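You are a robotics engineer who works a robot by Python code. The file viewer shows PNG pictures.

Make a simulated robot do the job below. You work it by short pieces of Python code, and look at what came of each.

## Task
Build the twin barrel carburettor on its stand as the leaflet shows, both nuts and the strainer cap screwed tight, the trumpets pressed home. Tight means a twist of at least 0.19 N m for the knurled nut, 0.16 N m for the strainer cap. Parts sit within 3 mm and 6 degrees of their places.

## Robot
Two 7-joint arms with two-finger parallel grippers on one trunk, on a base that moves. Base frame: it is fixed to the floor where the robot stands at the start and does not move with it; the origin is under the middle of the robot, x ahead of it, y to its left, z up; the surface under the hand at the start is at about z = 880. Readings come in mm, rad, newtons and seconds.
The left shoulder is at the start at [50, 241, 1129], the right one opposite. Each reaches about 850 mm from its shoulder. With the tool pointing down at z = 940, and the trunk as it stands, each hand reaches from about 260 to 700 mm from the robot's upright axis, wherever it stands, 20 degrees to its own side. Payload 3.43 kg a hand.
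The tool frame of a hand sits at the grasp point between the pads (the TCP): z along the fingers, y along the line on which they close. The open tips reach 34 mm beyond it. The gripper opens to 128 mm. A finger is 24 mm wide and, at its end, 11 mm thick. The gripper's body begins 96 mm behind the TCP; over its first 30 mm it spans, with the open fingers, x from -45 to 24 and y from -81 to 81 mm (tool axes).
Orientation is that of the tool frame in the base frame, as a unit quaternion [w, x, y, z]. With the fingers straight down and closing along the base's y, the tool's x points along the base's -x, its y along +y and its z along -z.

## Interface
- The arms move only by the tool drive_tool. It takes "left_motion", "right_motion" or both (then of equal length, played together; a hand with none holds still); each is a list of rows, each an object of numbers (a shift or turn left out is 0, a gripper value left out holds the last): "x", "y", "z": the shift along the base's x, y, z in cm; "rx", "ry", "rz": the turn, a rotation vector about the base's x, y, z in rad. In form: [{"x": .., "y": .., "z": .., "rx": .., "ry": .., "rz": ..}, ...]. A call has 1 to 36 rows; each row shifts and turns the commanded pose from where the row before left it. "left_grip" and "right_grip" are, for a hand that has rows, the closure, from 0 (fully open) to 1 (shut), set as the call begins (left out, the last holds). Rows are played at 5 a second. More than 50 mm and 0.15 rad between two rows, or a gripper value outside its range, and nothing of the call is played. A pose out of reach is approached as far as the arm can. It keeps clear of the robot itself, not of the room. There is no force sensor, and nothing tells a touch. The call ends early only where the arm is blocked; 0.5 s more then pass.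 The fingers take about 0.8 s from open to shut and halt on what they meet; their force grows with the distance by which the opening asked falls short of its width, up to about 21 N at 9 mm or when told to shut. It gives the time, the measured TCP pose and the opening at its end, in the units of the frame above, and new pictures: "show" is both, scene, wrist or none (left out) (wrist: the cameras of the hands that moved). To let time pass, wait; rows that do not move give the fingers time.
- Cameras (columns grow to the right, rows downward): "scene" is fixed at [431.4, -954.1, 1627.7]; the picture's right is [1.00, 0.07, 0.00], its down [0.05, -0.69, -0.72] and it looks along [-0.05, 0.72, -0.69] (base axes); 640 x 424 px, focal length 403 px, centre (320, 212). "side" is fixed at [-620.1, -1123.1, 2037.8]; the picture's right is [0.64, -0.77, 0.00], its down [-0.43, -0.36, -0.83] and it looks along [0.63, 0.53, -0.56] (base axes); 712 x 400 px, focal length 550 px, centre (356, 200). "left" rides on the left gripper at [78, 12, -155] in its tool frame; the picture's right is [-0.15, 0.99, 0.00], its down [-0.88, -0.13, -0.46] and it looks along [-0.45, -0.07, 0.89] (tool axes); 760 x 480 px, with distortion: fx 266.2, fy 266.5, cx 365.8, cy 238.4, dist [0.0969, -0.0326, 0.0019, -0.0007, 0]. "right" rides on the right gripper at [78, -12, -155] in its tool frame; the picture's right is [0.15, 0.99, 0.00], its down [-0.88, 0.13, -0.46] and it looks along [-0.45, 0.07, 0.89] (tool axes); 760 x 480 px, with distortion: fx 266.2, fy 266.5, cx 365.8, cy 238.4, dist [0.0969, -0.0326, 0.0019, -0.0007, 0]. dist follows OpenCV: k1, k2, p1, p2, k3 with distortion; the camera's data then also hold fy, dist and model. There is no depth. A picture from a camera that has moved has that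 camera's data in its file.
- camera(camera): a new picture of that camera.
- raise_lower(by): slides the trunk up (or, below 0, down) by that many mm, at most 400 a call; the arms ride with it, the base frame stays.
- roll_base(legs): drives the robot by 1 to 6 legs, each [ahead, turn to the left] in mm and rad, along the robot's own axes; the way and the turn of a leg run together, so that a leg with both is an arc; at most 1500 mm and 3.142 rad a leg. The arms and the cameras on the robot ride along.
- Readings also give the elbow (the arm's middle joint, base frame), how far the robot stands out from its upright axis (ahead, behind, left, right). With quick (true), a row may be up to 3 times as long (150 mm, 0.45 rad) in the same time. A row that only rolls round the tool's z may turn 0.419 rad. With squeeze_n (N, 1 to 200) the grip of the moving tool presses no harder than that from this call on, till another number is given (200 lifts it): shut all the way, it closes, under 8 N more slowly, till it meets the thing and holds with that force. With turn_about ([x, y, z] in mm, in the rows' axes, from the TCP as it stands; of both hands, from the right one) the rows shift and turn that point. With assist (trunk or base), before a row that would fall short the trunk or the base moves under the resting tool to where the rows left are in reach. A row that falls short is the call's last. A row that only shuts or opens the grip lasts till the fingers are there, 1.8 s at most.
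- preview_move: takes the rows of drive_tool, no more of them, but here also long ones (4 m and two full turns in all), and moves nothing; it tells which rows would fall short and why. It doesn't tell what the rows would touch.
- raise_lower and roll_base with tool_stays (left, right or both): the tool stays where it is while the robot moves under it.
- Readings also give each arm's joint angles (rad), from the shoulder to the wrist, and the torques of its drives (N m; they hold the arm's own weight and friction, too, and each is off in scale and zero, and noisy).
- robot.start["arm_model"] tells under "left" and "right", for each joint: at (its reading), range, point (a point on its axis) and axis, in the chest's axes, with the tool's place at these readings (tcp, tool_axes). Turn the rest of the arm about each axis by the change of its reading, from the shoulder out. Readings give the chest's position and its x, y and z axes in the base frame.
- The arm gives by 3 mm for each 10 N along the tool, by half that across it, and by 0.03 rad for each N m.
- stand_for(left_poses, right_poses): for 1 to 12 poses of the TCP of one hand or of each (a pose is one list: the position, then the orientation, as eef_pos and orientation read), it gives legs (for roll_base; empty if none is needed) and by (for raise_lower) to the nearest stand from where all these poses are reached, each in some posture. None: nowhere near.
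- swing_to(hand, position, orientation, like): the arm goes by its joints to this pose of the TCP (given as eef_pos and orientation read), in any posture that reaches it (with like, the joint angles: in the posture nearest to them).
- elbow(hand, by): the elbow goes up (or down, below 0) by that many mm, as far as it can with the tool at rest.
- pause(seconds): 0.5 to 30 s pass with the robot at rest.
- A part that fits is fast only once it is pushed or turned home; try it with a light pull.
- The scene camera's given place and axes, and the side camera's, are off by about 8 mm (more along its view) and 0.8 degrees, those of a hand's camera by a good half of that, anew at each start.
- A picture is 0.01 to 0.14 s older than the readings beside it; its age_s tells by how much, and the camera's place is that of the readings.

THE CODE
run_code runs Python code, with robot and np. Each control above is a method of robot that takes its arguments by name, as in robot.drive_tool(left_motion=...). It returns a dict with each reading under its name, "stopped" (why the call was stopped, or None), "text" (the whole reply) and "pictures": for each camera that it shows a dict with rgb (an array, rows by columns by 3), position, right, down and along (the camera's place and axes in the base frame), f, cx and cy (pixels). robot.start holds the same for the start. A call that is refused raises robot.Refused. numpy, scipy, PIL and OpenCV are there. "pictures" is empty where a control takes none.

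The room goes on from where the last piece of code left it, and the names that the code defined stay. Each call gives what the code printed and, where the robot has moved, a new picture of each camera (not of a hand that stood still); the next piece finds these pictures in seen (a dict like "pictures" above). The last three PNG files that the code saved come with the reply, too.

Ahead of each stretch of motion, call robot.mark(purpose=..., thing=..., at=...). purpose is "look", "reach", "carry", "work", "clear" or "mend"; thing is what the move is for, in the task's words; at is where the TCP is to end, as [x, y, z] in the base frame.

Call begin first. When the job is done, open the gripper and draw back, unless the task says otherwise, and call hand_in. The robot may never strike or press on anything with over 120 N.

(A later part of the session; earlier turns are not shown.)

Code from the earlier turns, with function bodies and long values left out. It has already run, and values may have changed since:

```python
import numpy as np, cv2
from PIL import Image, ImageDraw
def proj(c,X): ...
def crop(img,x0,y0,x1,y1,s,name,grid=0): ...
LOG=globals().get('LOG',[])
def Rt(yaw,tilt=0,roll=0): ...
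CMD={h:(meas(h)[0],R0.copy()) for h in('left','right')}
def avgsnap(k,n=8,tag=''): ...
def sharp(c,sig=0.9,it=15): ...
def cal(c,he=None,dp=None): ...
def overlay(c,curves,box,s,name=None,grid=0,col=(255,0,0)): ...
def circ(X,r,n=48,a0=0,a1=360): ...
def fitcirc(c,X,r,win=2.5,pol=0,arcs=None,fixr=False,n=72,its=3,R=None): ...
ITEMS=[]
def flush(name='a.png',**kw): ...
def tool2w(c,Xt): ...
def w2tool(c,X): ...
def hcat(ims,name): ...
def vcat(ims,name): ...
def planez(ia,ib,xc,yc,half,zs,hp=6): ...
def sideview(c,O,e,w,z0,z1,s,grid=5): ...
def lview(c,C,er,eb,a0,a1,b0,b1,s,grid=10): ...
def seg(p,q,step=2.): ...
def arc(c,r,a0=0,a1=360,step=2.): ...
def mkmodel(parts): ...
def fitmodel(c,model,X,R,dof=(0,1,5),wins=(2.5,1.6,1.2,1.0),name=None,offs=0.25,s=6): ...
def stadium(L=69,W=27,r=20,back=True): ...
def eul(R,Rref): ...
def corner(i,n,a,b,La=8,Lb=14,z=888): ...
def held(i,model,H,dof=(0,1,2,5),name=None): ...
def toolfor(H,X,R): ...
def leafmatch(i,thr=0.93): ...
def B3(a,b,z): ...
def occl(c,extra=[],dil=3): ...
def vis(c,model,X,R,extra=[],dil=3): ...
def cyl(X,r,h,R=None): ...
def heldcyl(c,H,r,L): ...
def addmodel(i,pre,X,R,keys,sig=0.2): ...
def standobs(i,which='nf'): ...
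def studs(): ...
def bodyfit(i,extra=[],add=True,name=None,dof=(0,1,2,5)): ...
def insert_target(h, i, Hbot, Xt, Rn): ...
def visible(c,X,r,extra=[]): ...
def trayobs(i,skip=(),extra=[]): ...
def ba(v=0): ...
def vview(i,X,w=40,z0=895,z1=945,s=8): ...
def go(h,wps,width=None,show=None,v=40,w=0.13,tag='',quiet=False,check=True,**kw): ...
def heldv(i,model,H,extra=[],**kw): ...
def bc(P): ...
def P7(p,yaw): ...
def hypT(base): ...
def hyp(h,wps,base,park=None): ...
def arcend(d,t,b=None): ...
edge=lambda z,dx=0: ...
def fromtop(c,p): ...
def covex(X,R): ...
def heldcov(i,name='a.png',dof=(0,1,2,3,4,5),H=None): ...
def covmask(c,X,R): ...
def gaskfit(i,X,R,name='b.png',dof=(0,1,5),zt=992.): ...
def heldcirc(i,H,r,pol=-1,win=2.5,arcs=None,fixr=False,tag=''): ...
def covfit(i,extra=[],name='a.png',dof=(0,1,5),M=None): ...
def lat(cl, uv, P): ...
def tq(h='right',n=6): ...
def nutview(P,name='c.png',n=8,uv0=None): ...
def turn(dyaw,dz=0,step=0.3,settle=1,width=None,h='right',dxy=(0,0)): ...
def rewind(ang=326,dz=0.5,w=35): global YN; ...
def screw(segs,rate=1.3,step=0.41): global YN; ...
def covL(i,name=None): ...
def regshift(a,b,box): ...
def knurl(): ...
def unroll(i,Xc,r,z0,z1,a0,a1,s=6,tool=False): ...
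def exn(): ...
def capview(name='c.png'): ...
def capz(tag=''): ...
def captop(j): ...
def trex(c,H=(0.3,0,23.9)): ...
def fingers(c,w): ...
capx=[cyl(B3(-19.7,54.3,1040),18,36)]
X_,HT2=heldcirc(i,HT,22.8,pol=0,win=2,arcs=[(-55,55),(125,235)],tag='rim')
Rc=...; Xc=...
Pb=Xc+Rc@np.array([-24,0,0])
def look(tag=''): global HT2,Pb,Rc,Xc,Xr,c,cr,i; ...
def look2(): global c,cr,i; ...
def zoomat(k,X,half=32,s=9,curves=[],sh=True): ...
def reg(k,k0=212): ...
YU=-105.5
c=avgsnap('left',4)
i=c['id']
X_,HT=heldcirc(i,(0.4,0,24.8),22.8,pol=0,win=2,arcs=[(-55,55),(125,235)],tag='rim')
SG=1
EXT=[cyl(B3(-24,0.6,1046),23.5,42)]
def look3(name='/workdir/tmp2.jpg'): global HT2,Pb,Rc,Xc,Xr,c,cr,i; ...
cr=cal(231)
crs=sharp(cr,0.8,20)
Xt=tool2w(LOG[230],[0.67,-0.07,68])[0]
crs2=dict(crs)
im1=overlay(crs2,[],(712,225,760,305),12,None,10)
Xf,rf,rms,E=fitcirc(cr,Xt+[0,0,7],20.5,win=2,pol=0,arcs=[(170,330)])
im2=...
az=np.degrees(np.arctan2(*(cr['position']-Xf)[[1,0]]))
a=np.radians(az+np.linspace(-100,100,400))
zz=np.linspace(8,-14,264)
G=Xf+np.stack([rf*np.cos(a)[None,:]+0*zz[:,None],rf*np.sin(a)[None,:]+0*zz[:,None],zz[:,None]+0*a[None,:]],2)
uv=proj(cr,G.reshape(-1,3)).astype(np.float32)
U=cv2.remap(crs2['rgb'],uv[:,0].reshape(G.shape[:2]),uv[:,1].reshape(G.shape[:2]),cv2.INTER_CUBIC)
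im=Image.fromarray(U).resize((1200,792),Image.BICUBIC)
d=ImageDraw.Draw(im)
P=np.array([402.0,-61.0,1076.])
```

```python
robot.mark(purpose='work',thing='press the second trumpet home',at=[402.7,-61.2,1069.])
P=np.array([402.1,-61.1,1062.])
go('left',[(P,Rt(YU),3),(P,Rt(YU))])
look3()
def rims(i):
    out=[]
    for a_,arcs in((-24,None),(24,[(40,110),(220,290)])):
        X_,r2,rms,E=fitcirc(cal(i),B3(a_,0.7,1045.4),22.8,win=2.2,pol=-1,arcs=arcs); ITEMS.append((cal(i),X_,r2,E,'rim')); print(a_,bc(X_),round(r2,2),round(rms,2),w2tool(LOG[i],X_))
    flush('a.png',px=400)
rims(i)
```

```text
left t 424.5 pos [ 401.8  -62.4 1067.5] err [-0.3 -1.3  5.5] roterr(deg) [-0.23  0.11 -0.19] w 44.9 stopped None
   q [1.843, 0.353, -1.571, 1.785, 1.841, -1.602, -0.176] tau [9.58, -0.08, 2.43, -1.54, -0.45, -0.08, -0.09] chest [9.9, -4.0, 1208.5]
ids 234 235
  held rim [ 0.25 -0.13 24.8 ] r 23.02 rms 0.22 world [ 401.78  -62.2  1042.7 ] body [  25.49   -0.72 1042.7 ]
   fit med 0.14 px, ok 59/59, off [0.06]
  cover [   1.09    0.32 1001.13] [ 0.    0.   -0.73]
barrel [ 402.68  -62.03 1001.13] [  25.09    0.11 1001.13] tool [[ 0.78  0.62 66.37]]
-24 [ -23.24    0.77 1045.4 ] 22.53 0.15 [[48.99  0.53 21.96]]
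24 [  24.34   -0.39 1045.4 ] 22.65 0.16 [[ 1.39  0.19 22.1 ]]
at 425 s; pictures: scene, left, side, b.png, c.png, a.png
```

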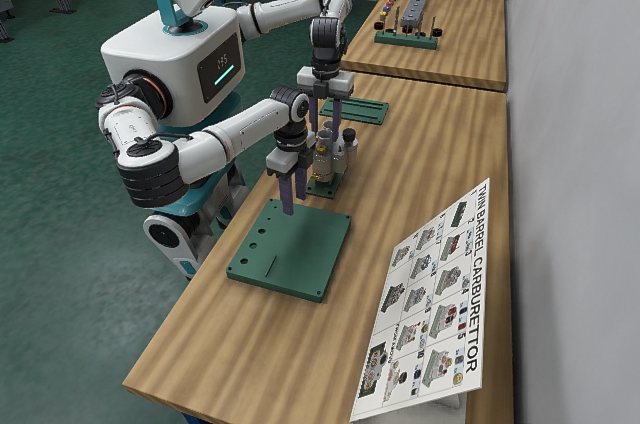

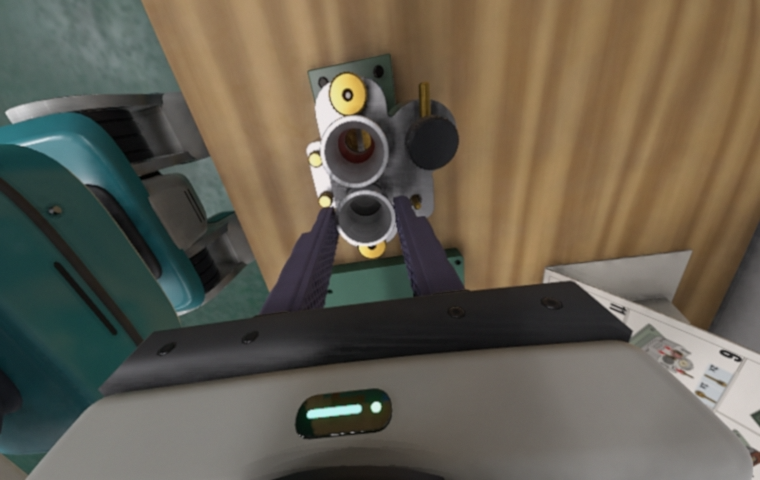

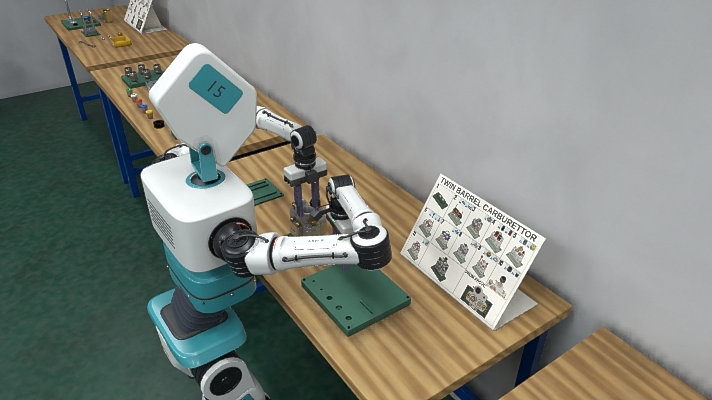

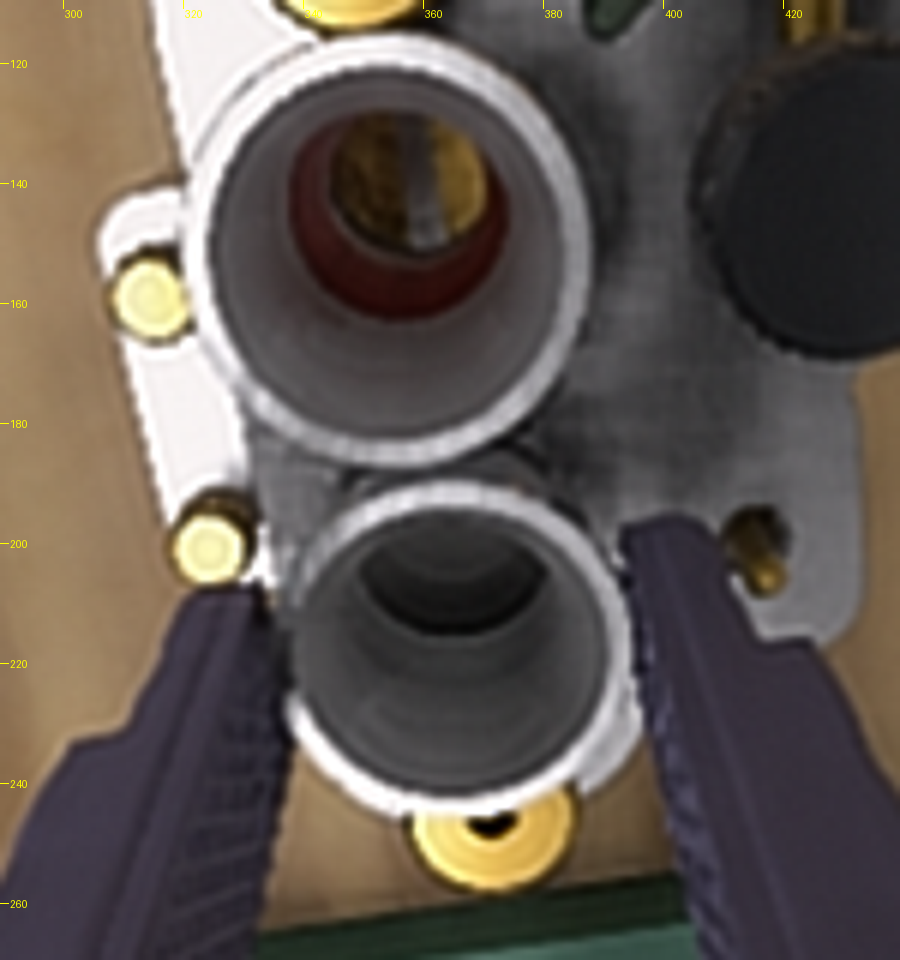

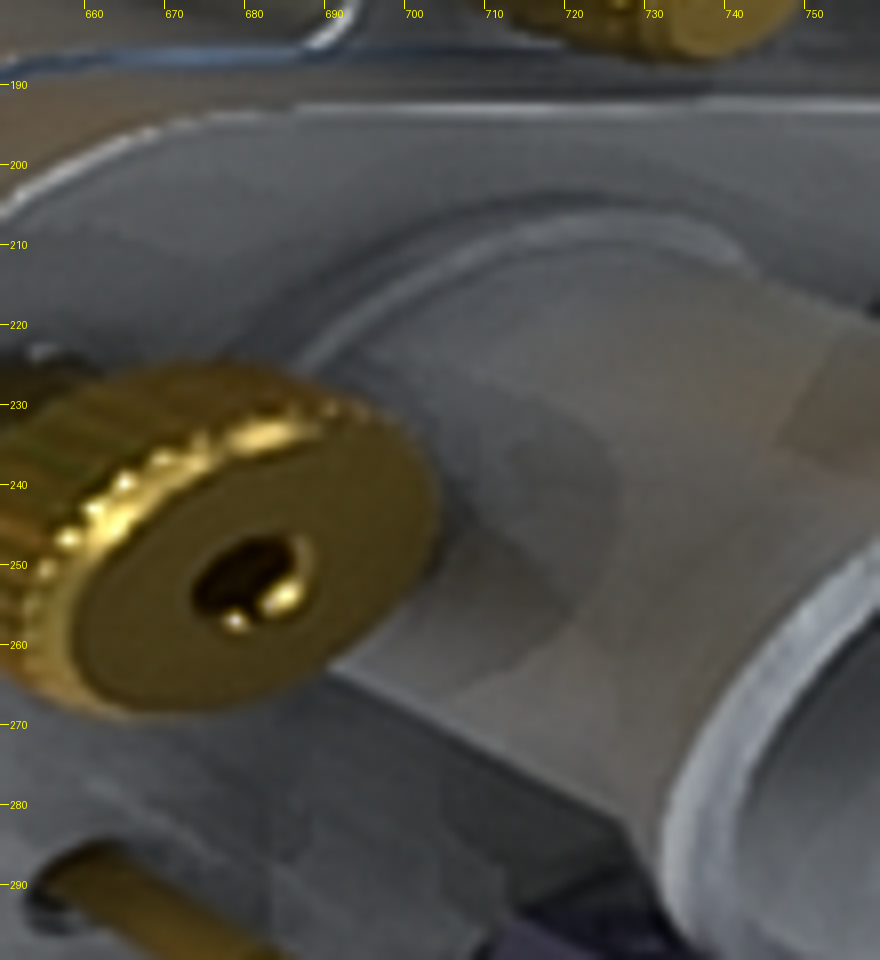

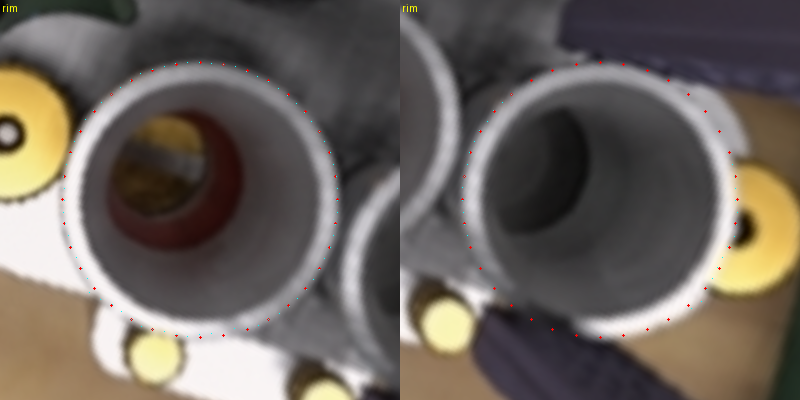

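```python
robot.mark(purpose='work',thing='light pull on the second trumpet',at=[402.5,-61.2,1072.])
P=CMD['left'][0].copy()
go('left',[(P+[0,0,5.5],Rt(YU),2),(P+[0,0,5.6],Rt(YU)),(P+[0,0,10.5],Rt(YU),1.7),(P+[0,0,10.5],Rt(YU))],width=0,squeeze_n=6)
look3(); rims(i)
```

```text
left t 426.6 pos [ 403.4  -60.3 1070.9] err [ 1.3  0.8 -1.6] roterr(deg) [-0.19  0.43 -0.35] w 45.6 stopped None
   q [1.845, 0.353, -1.566, 1.78, 1.85, -1.611, -0.183] tau [16.94, 0.44, 7.74, -3.31, -0.57, -0.04, -0.04] chest [9.8, -4.4, 1208.5]
ids 236 237
  held rim [ 0.32  0.13 24.8 ] r 22.64 rms 0.18 world [ 403.49  -60.07 1046.1 ] body [  22.98    0.4  1046.1 ]
   fit med 0.15 px, ok 61/61, off [0.08]
  cover [  -0.32    0.89 1001.69] [ 0.    0.   -0.59]
barrel [ 403.65  -60.83 1001.69] [  23.68    0.74 1001.69] tool [[-0.25  0.68 69.21]]
-24 [ -24.56    1.43 1045.4 ] 22.59 0.18 [[47.88  0.27 25.36]]
24 [  23.24    0.42 1045.4 ] 22.7 0.14 [[ 0.07  0.16 25.5 ]]
at 427 s; pictures: scene, side, b.png, c.png, a.png
```

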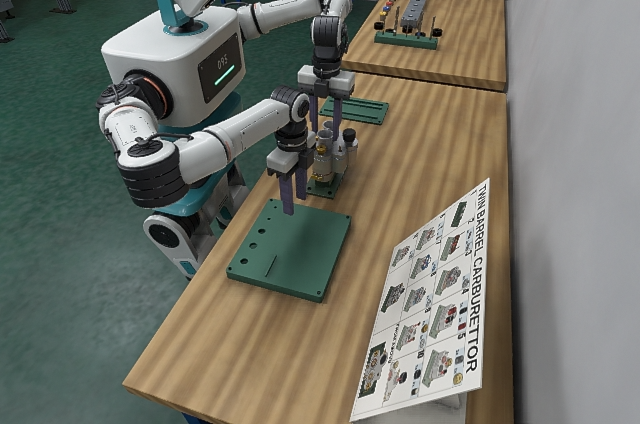

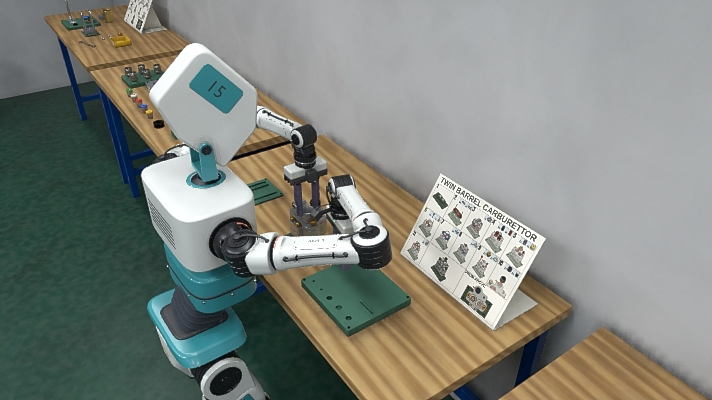

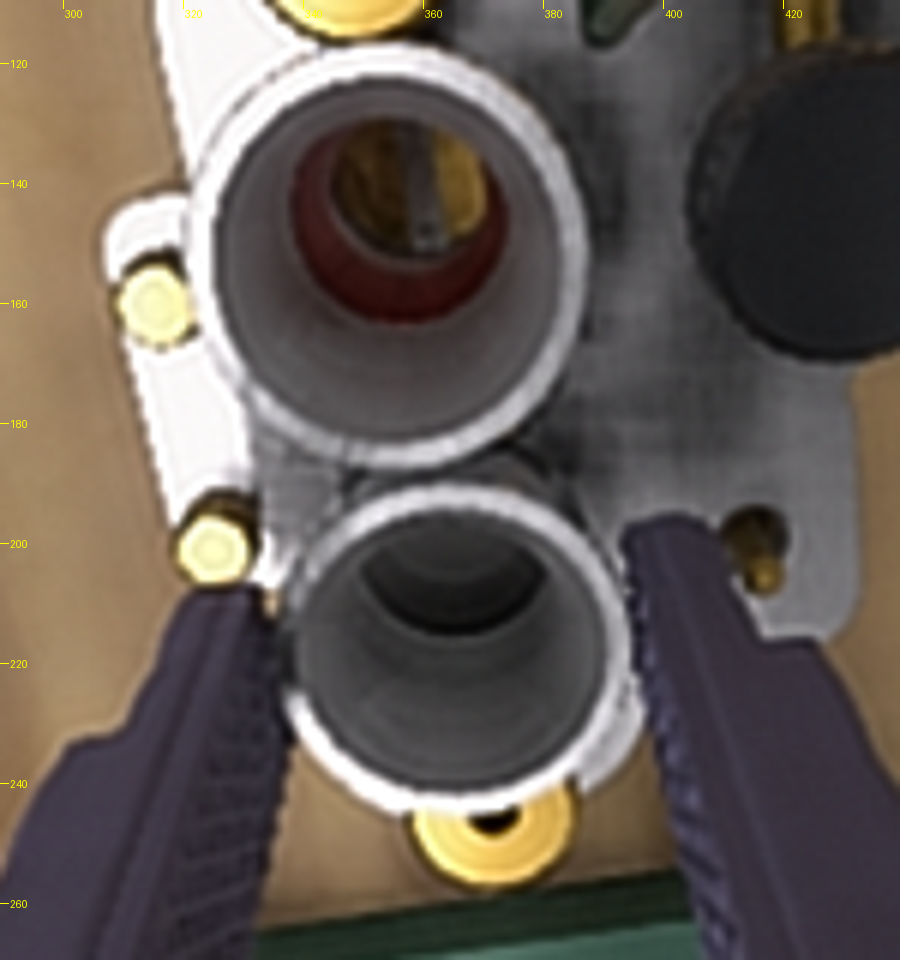

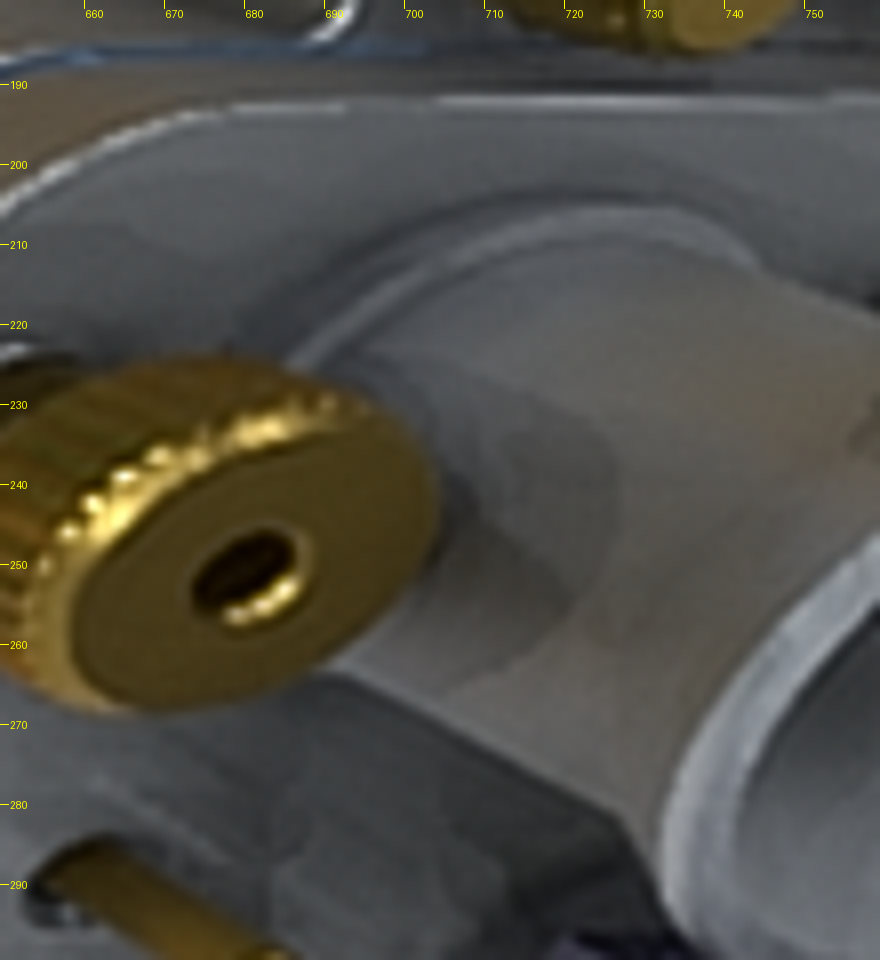

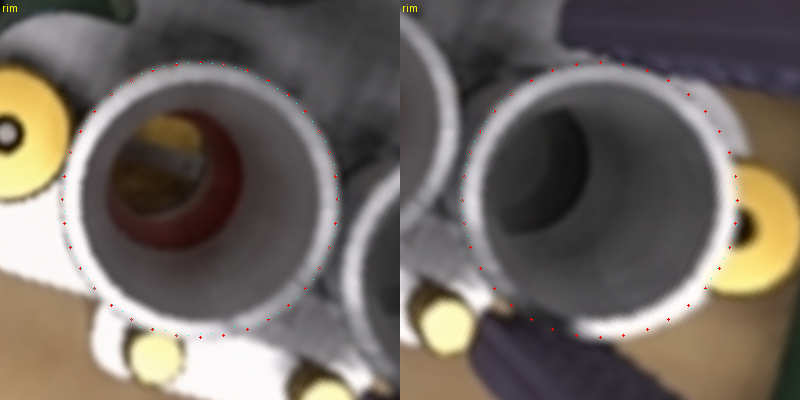

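```python
P=CMD['left'][0].copy()
E_=np.array([430.,150.,1160.])
robot.mark(purpose='clear',thing='second trumpet, finished carburettor',at=[float(x) for x in E_])
go('left',[(P-[0,0,0.5],Rt(YU)),(P,Rt(YU)),(P+[0,0,2],Rt(YU)),(P+[0,0,42],Rt(YU),21),((408,-15,1145),Rt(YU+6)),(E_,Rt(-65))],width=128,squeeze_n=200)
cL=avgsnap('left',6); cR=avgsnap('right',6); cS=avgsnap('scene',8); print(cL['id'],cR['id'],cS['id'])
crop(sharp(cS,0.7,8)['rgb'],290,105,380,205,9,'a.png')
overlay(sharp(cal(cR['id']),0.8,10),[],(490,120,760,380),4,'b.png',20)
uv=proj(cal(cL['id']),B3(0,0,1000))[0]; print(uv)
x0=int(np.clip(uv[0]-110,0,540)); y0=int(np.clip(uv[1]-110,0,260))
crop(sharp(cL,0.8,10)['rgb'],x0,y0,x0+220,y0+220,4,'c.png')
```

```text
left t 430.7 pos [ 429.6  149.4 1159.1] err [-0.4 -0.6 -0.9] roterr(deg) [-0.12 -0.19 -0.35] w 128.1 stopped None
   q [2.066, 0.976, -1.538, 1.965, 2.011, -1.857, 0.15] tau [11.3, -4.02, 5.19, -3.02, -0.19, -0.05, -0.08] chest [10.3, -5.7, 1208.9]
238 239 240
[317.54 292.24]
at 431 s; pictures: scene, left, side, a.png, b.png, c.png
```

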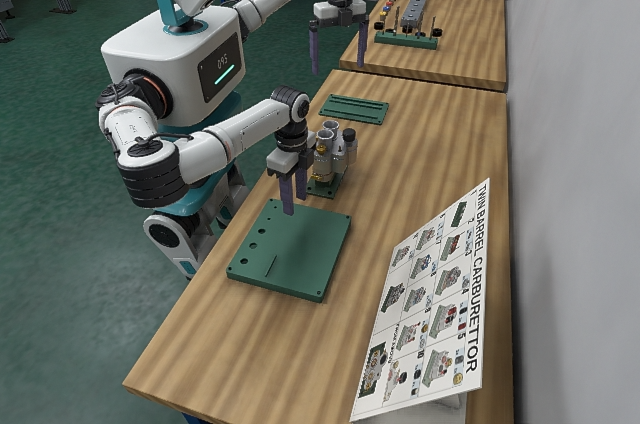

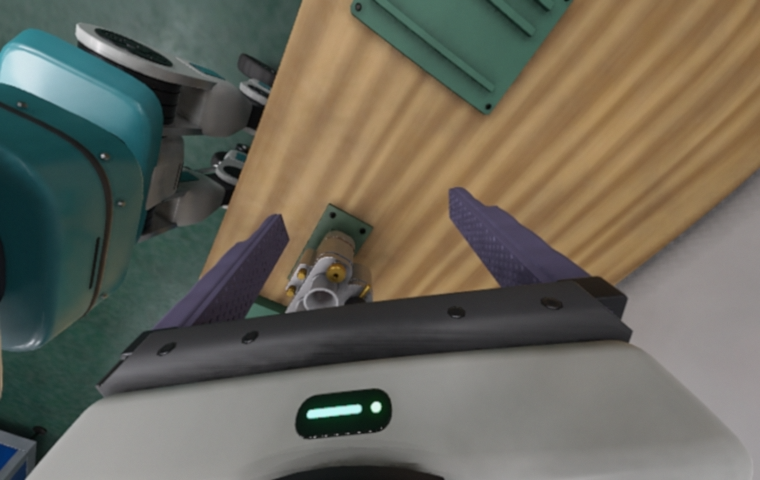

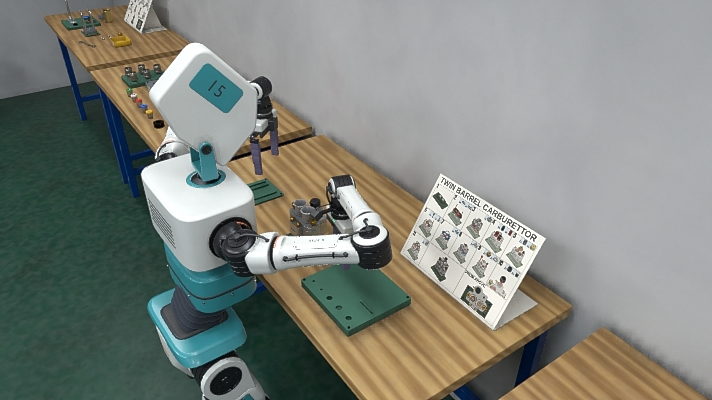

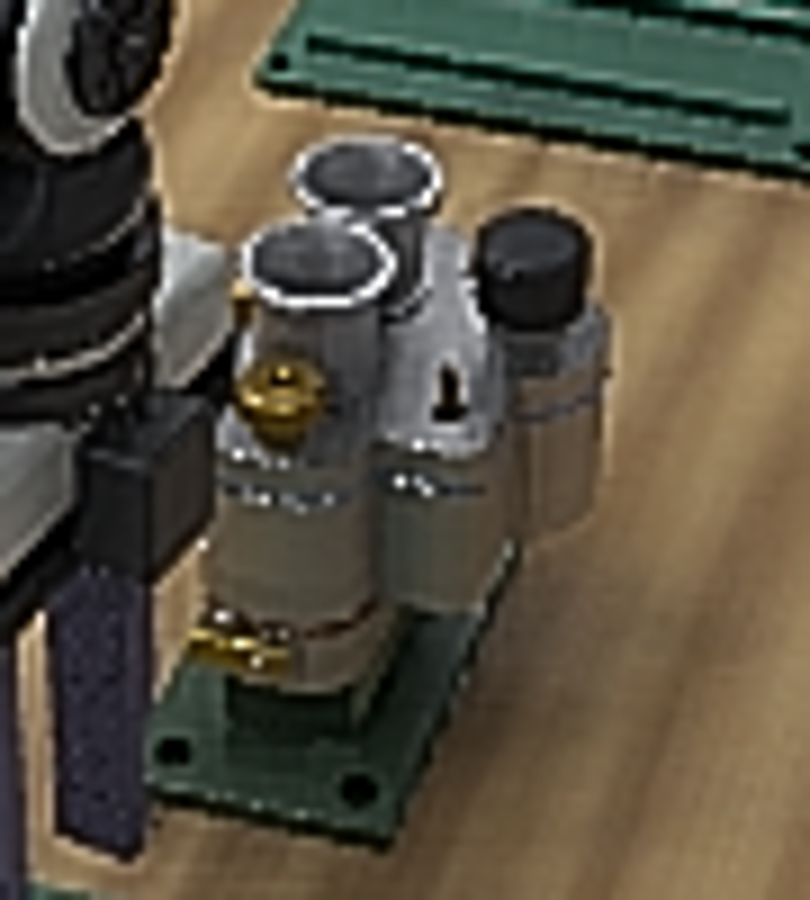

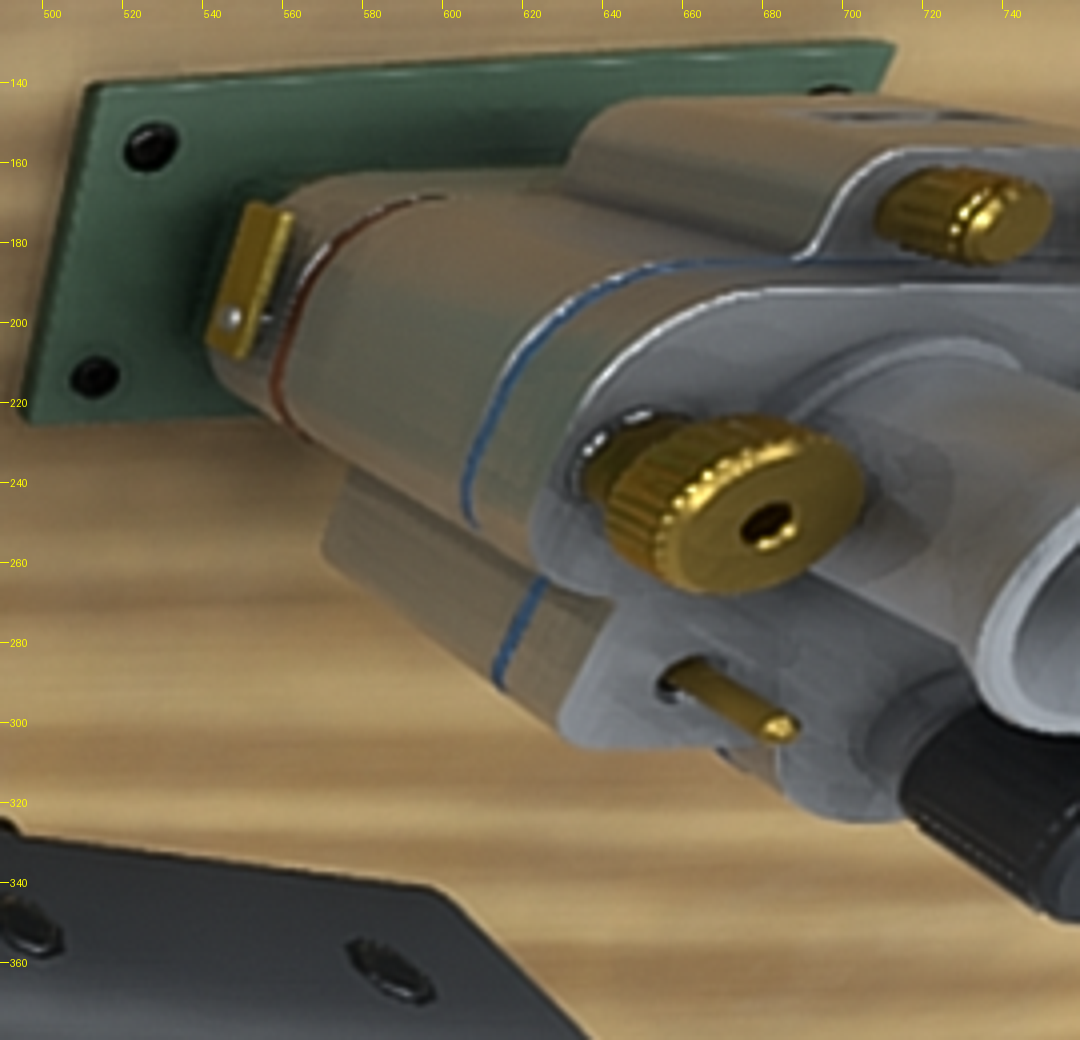

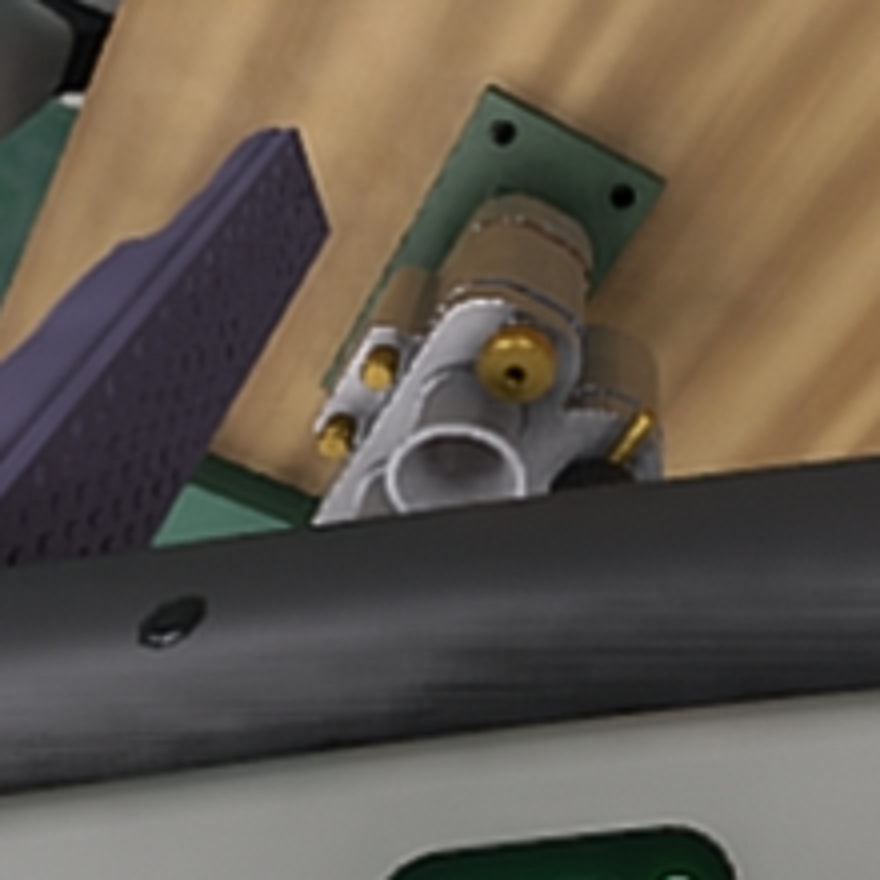

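Request:
hand_in()

```text
Handed in.
```

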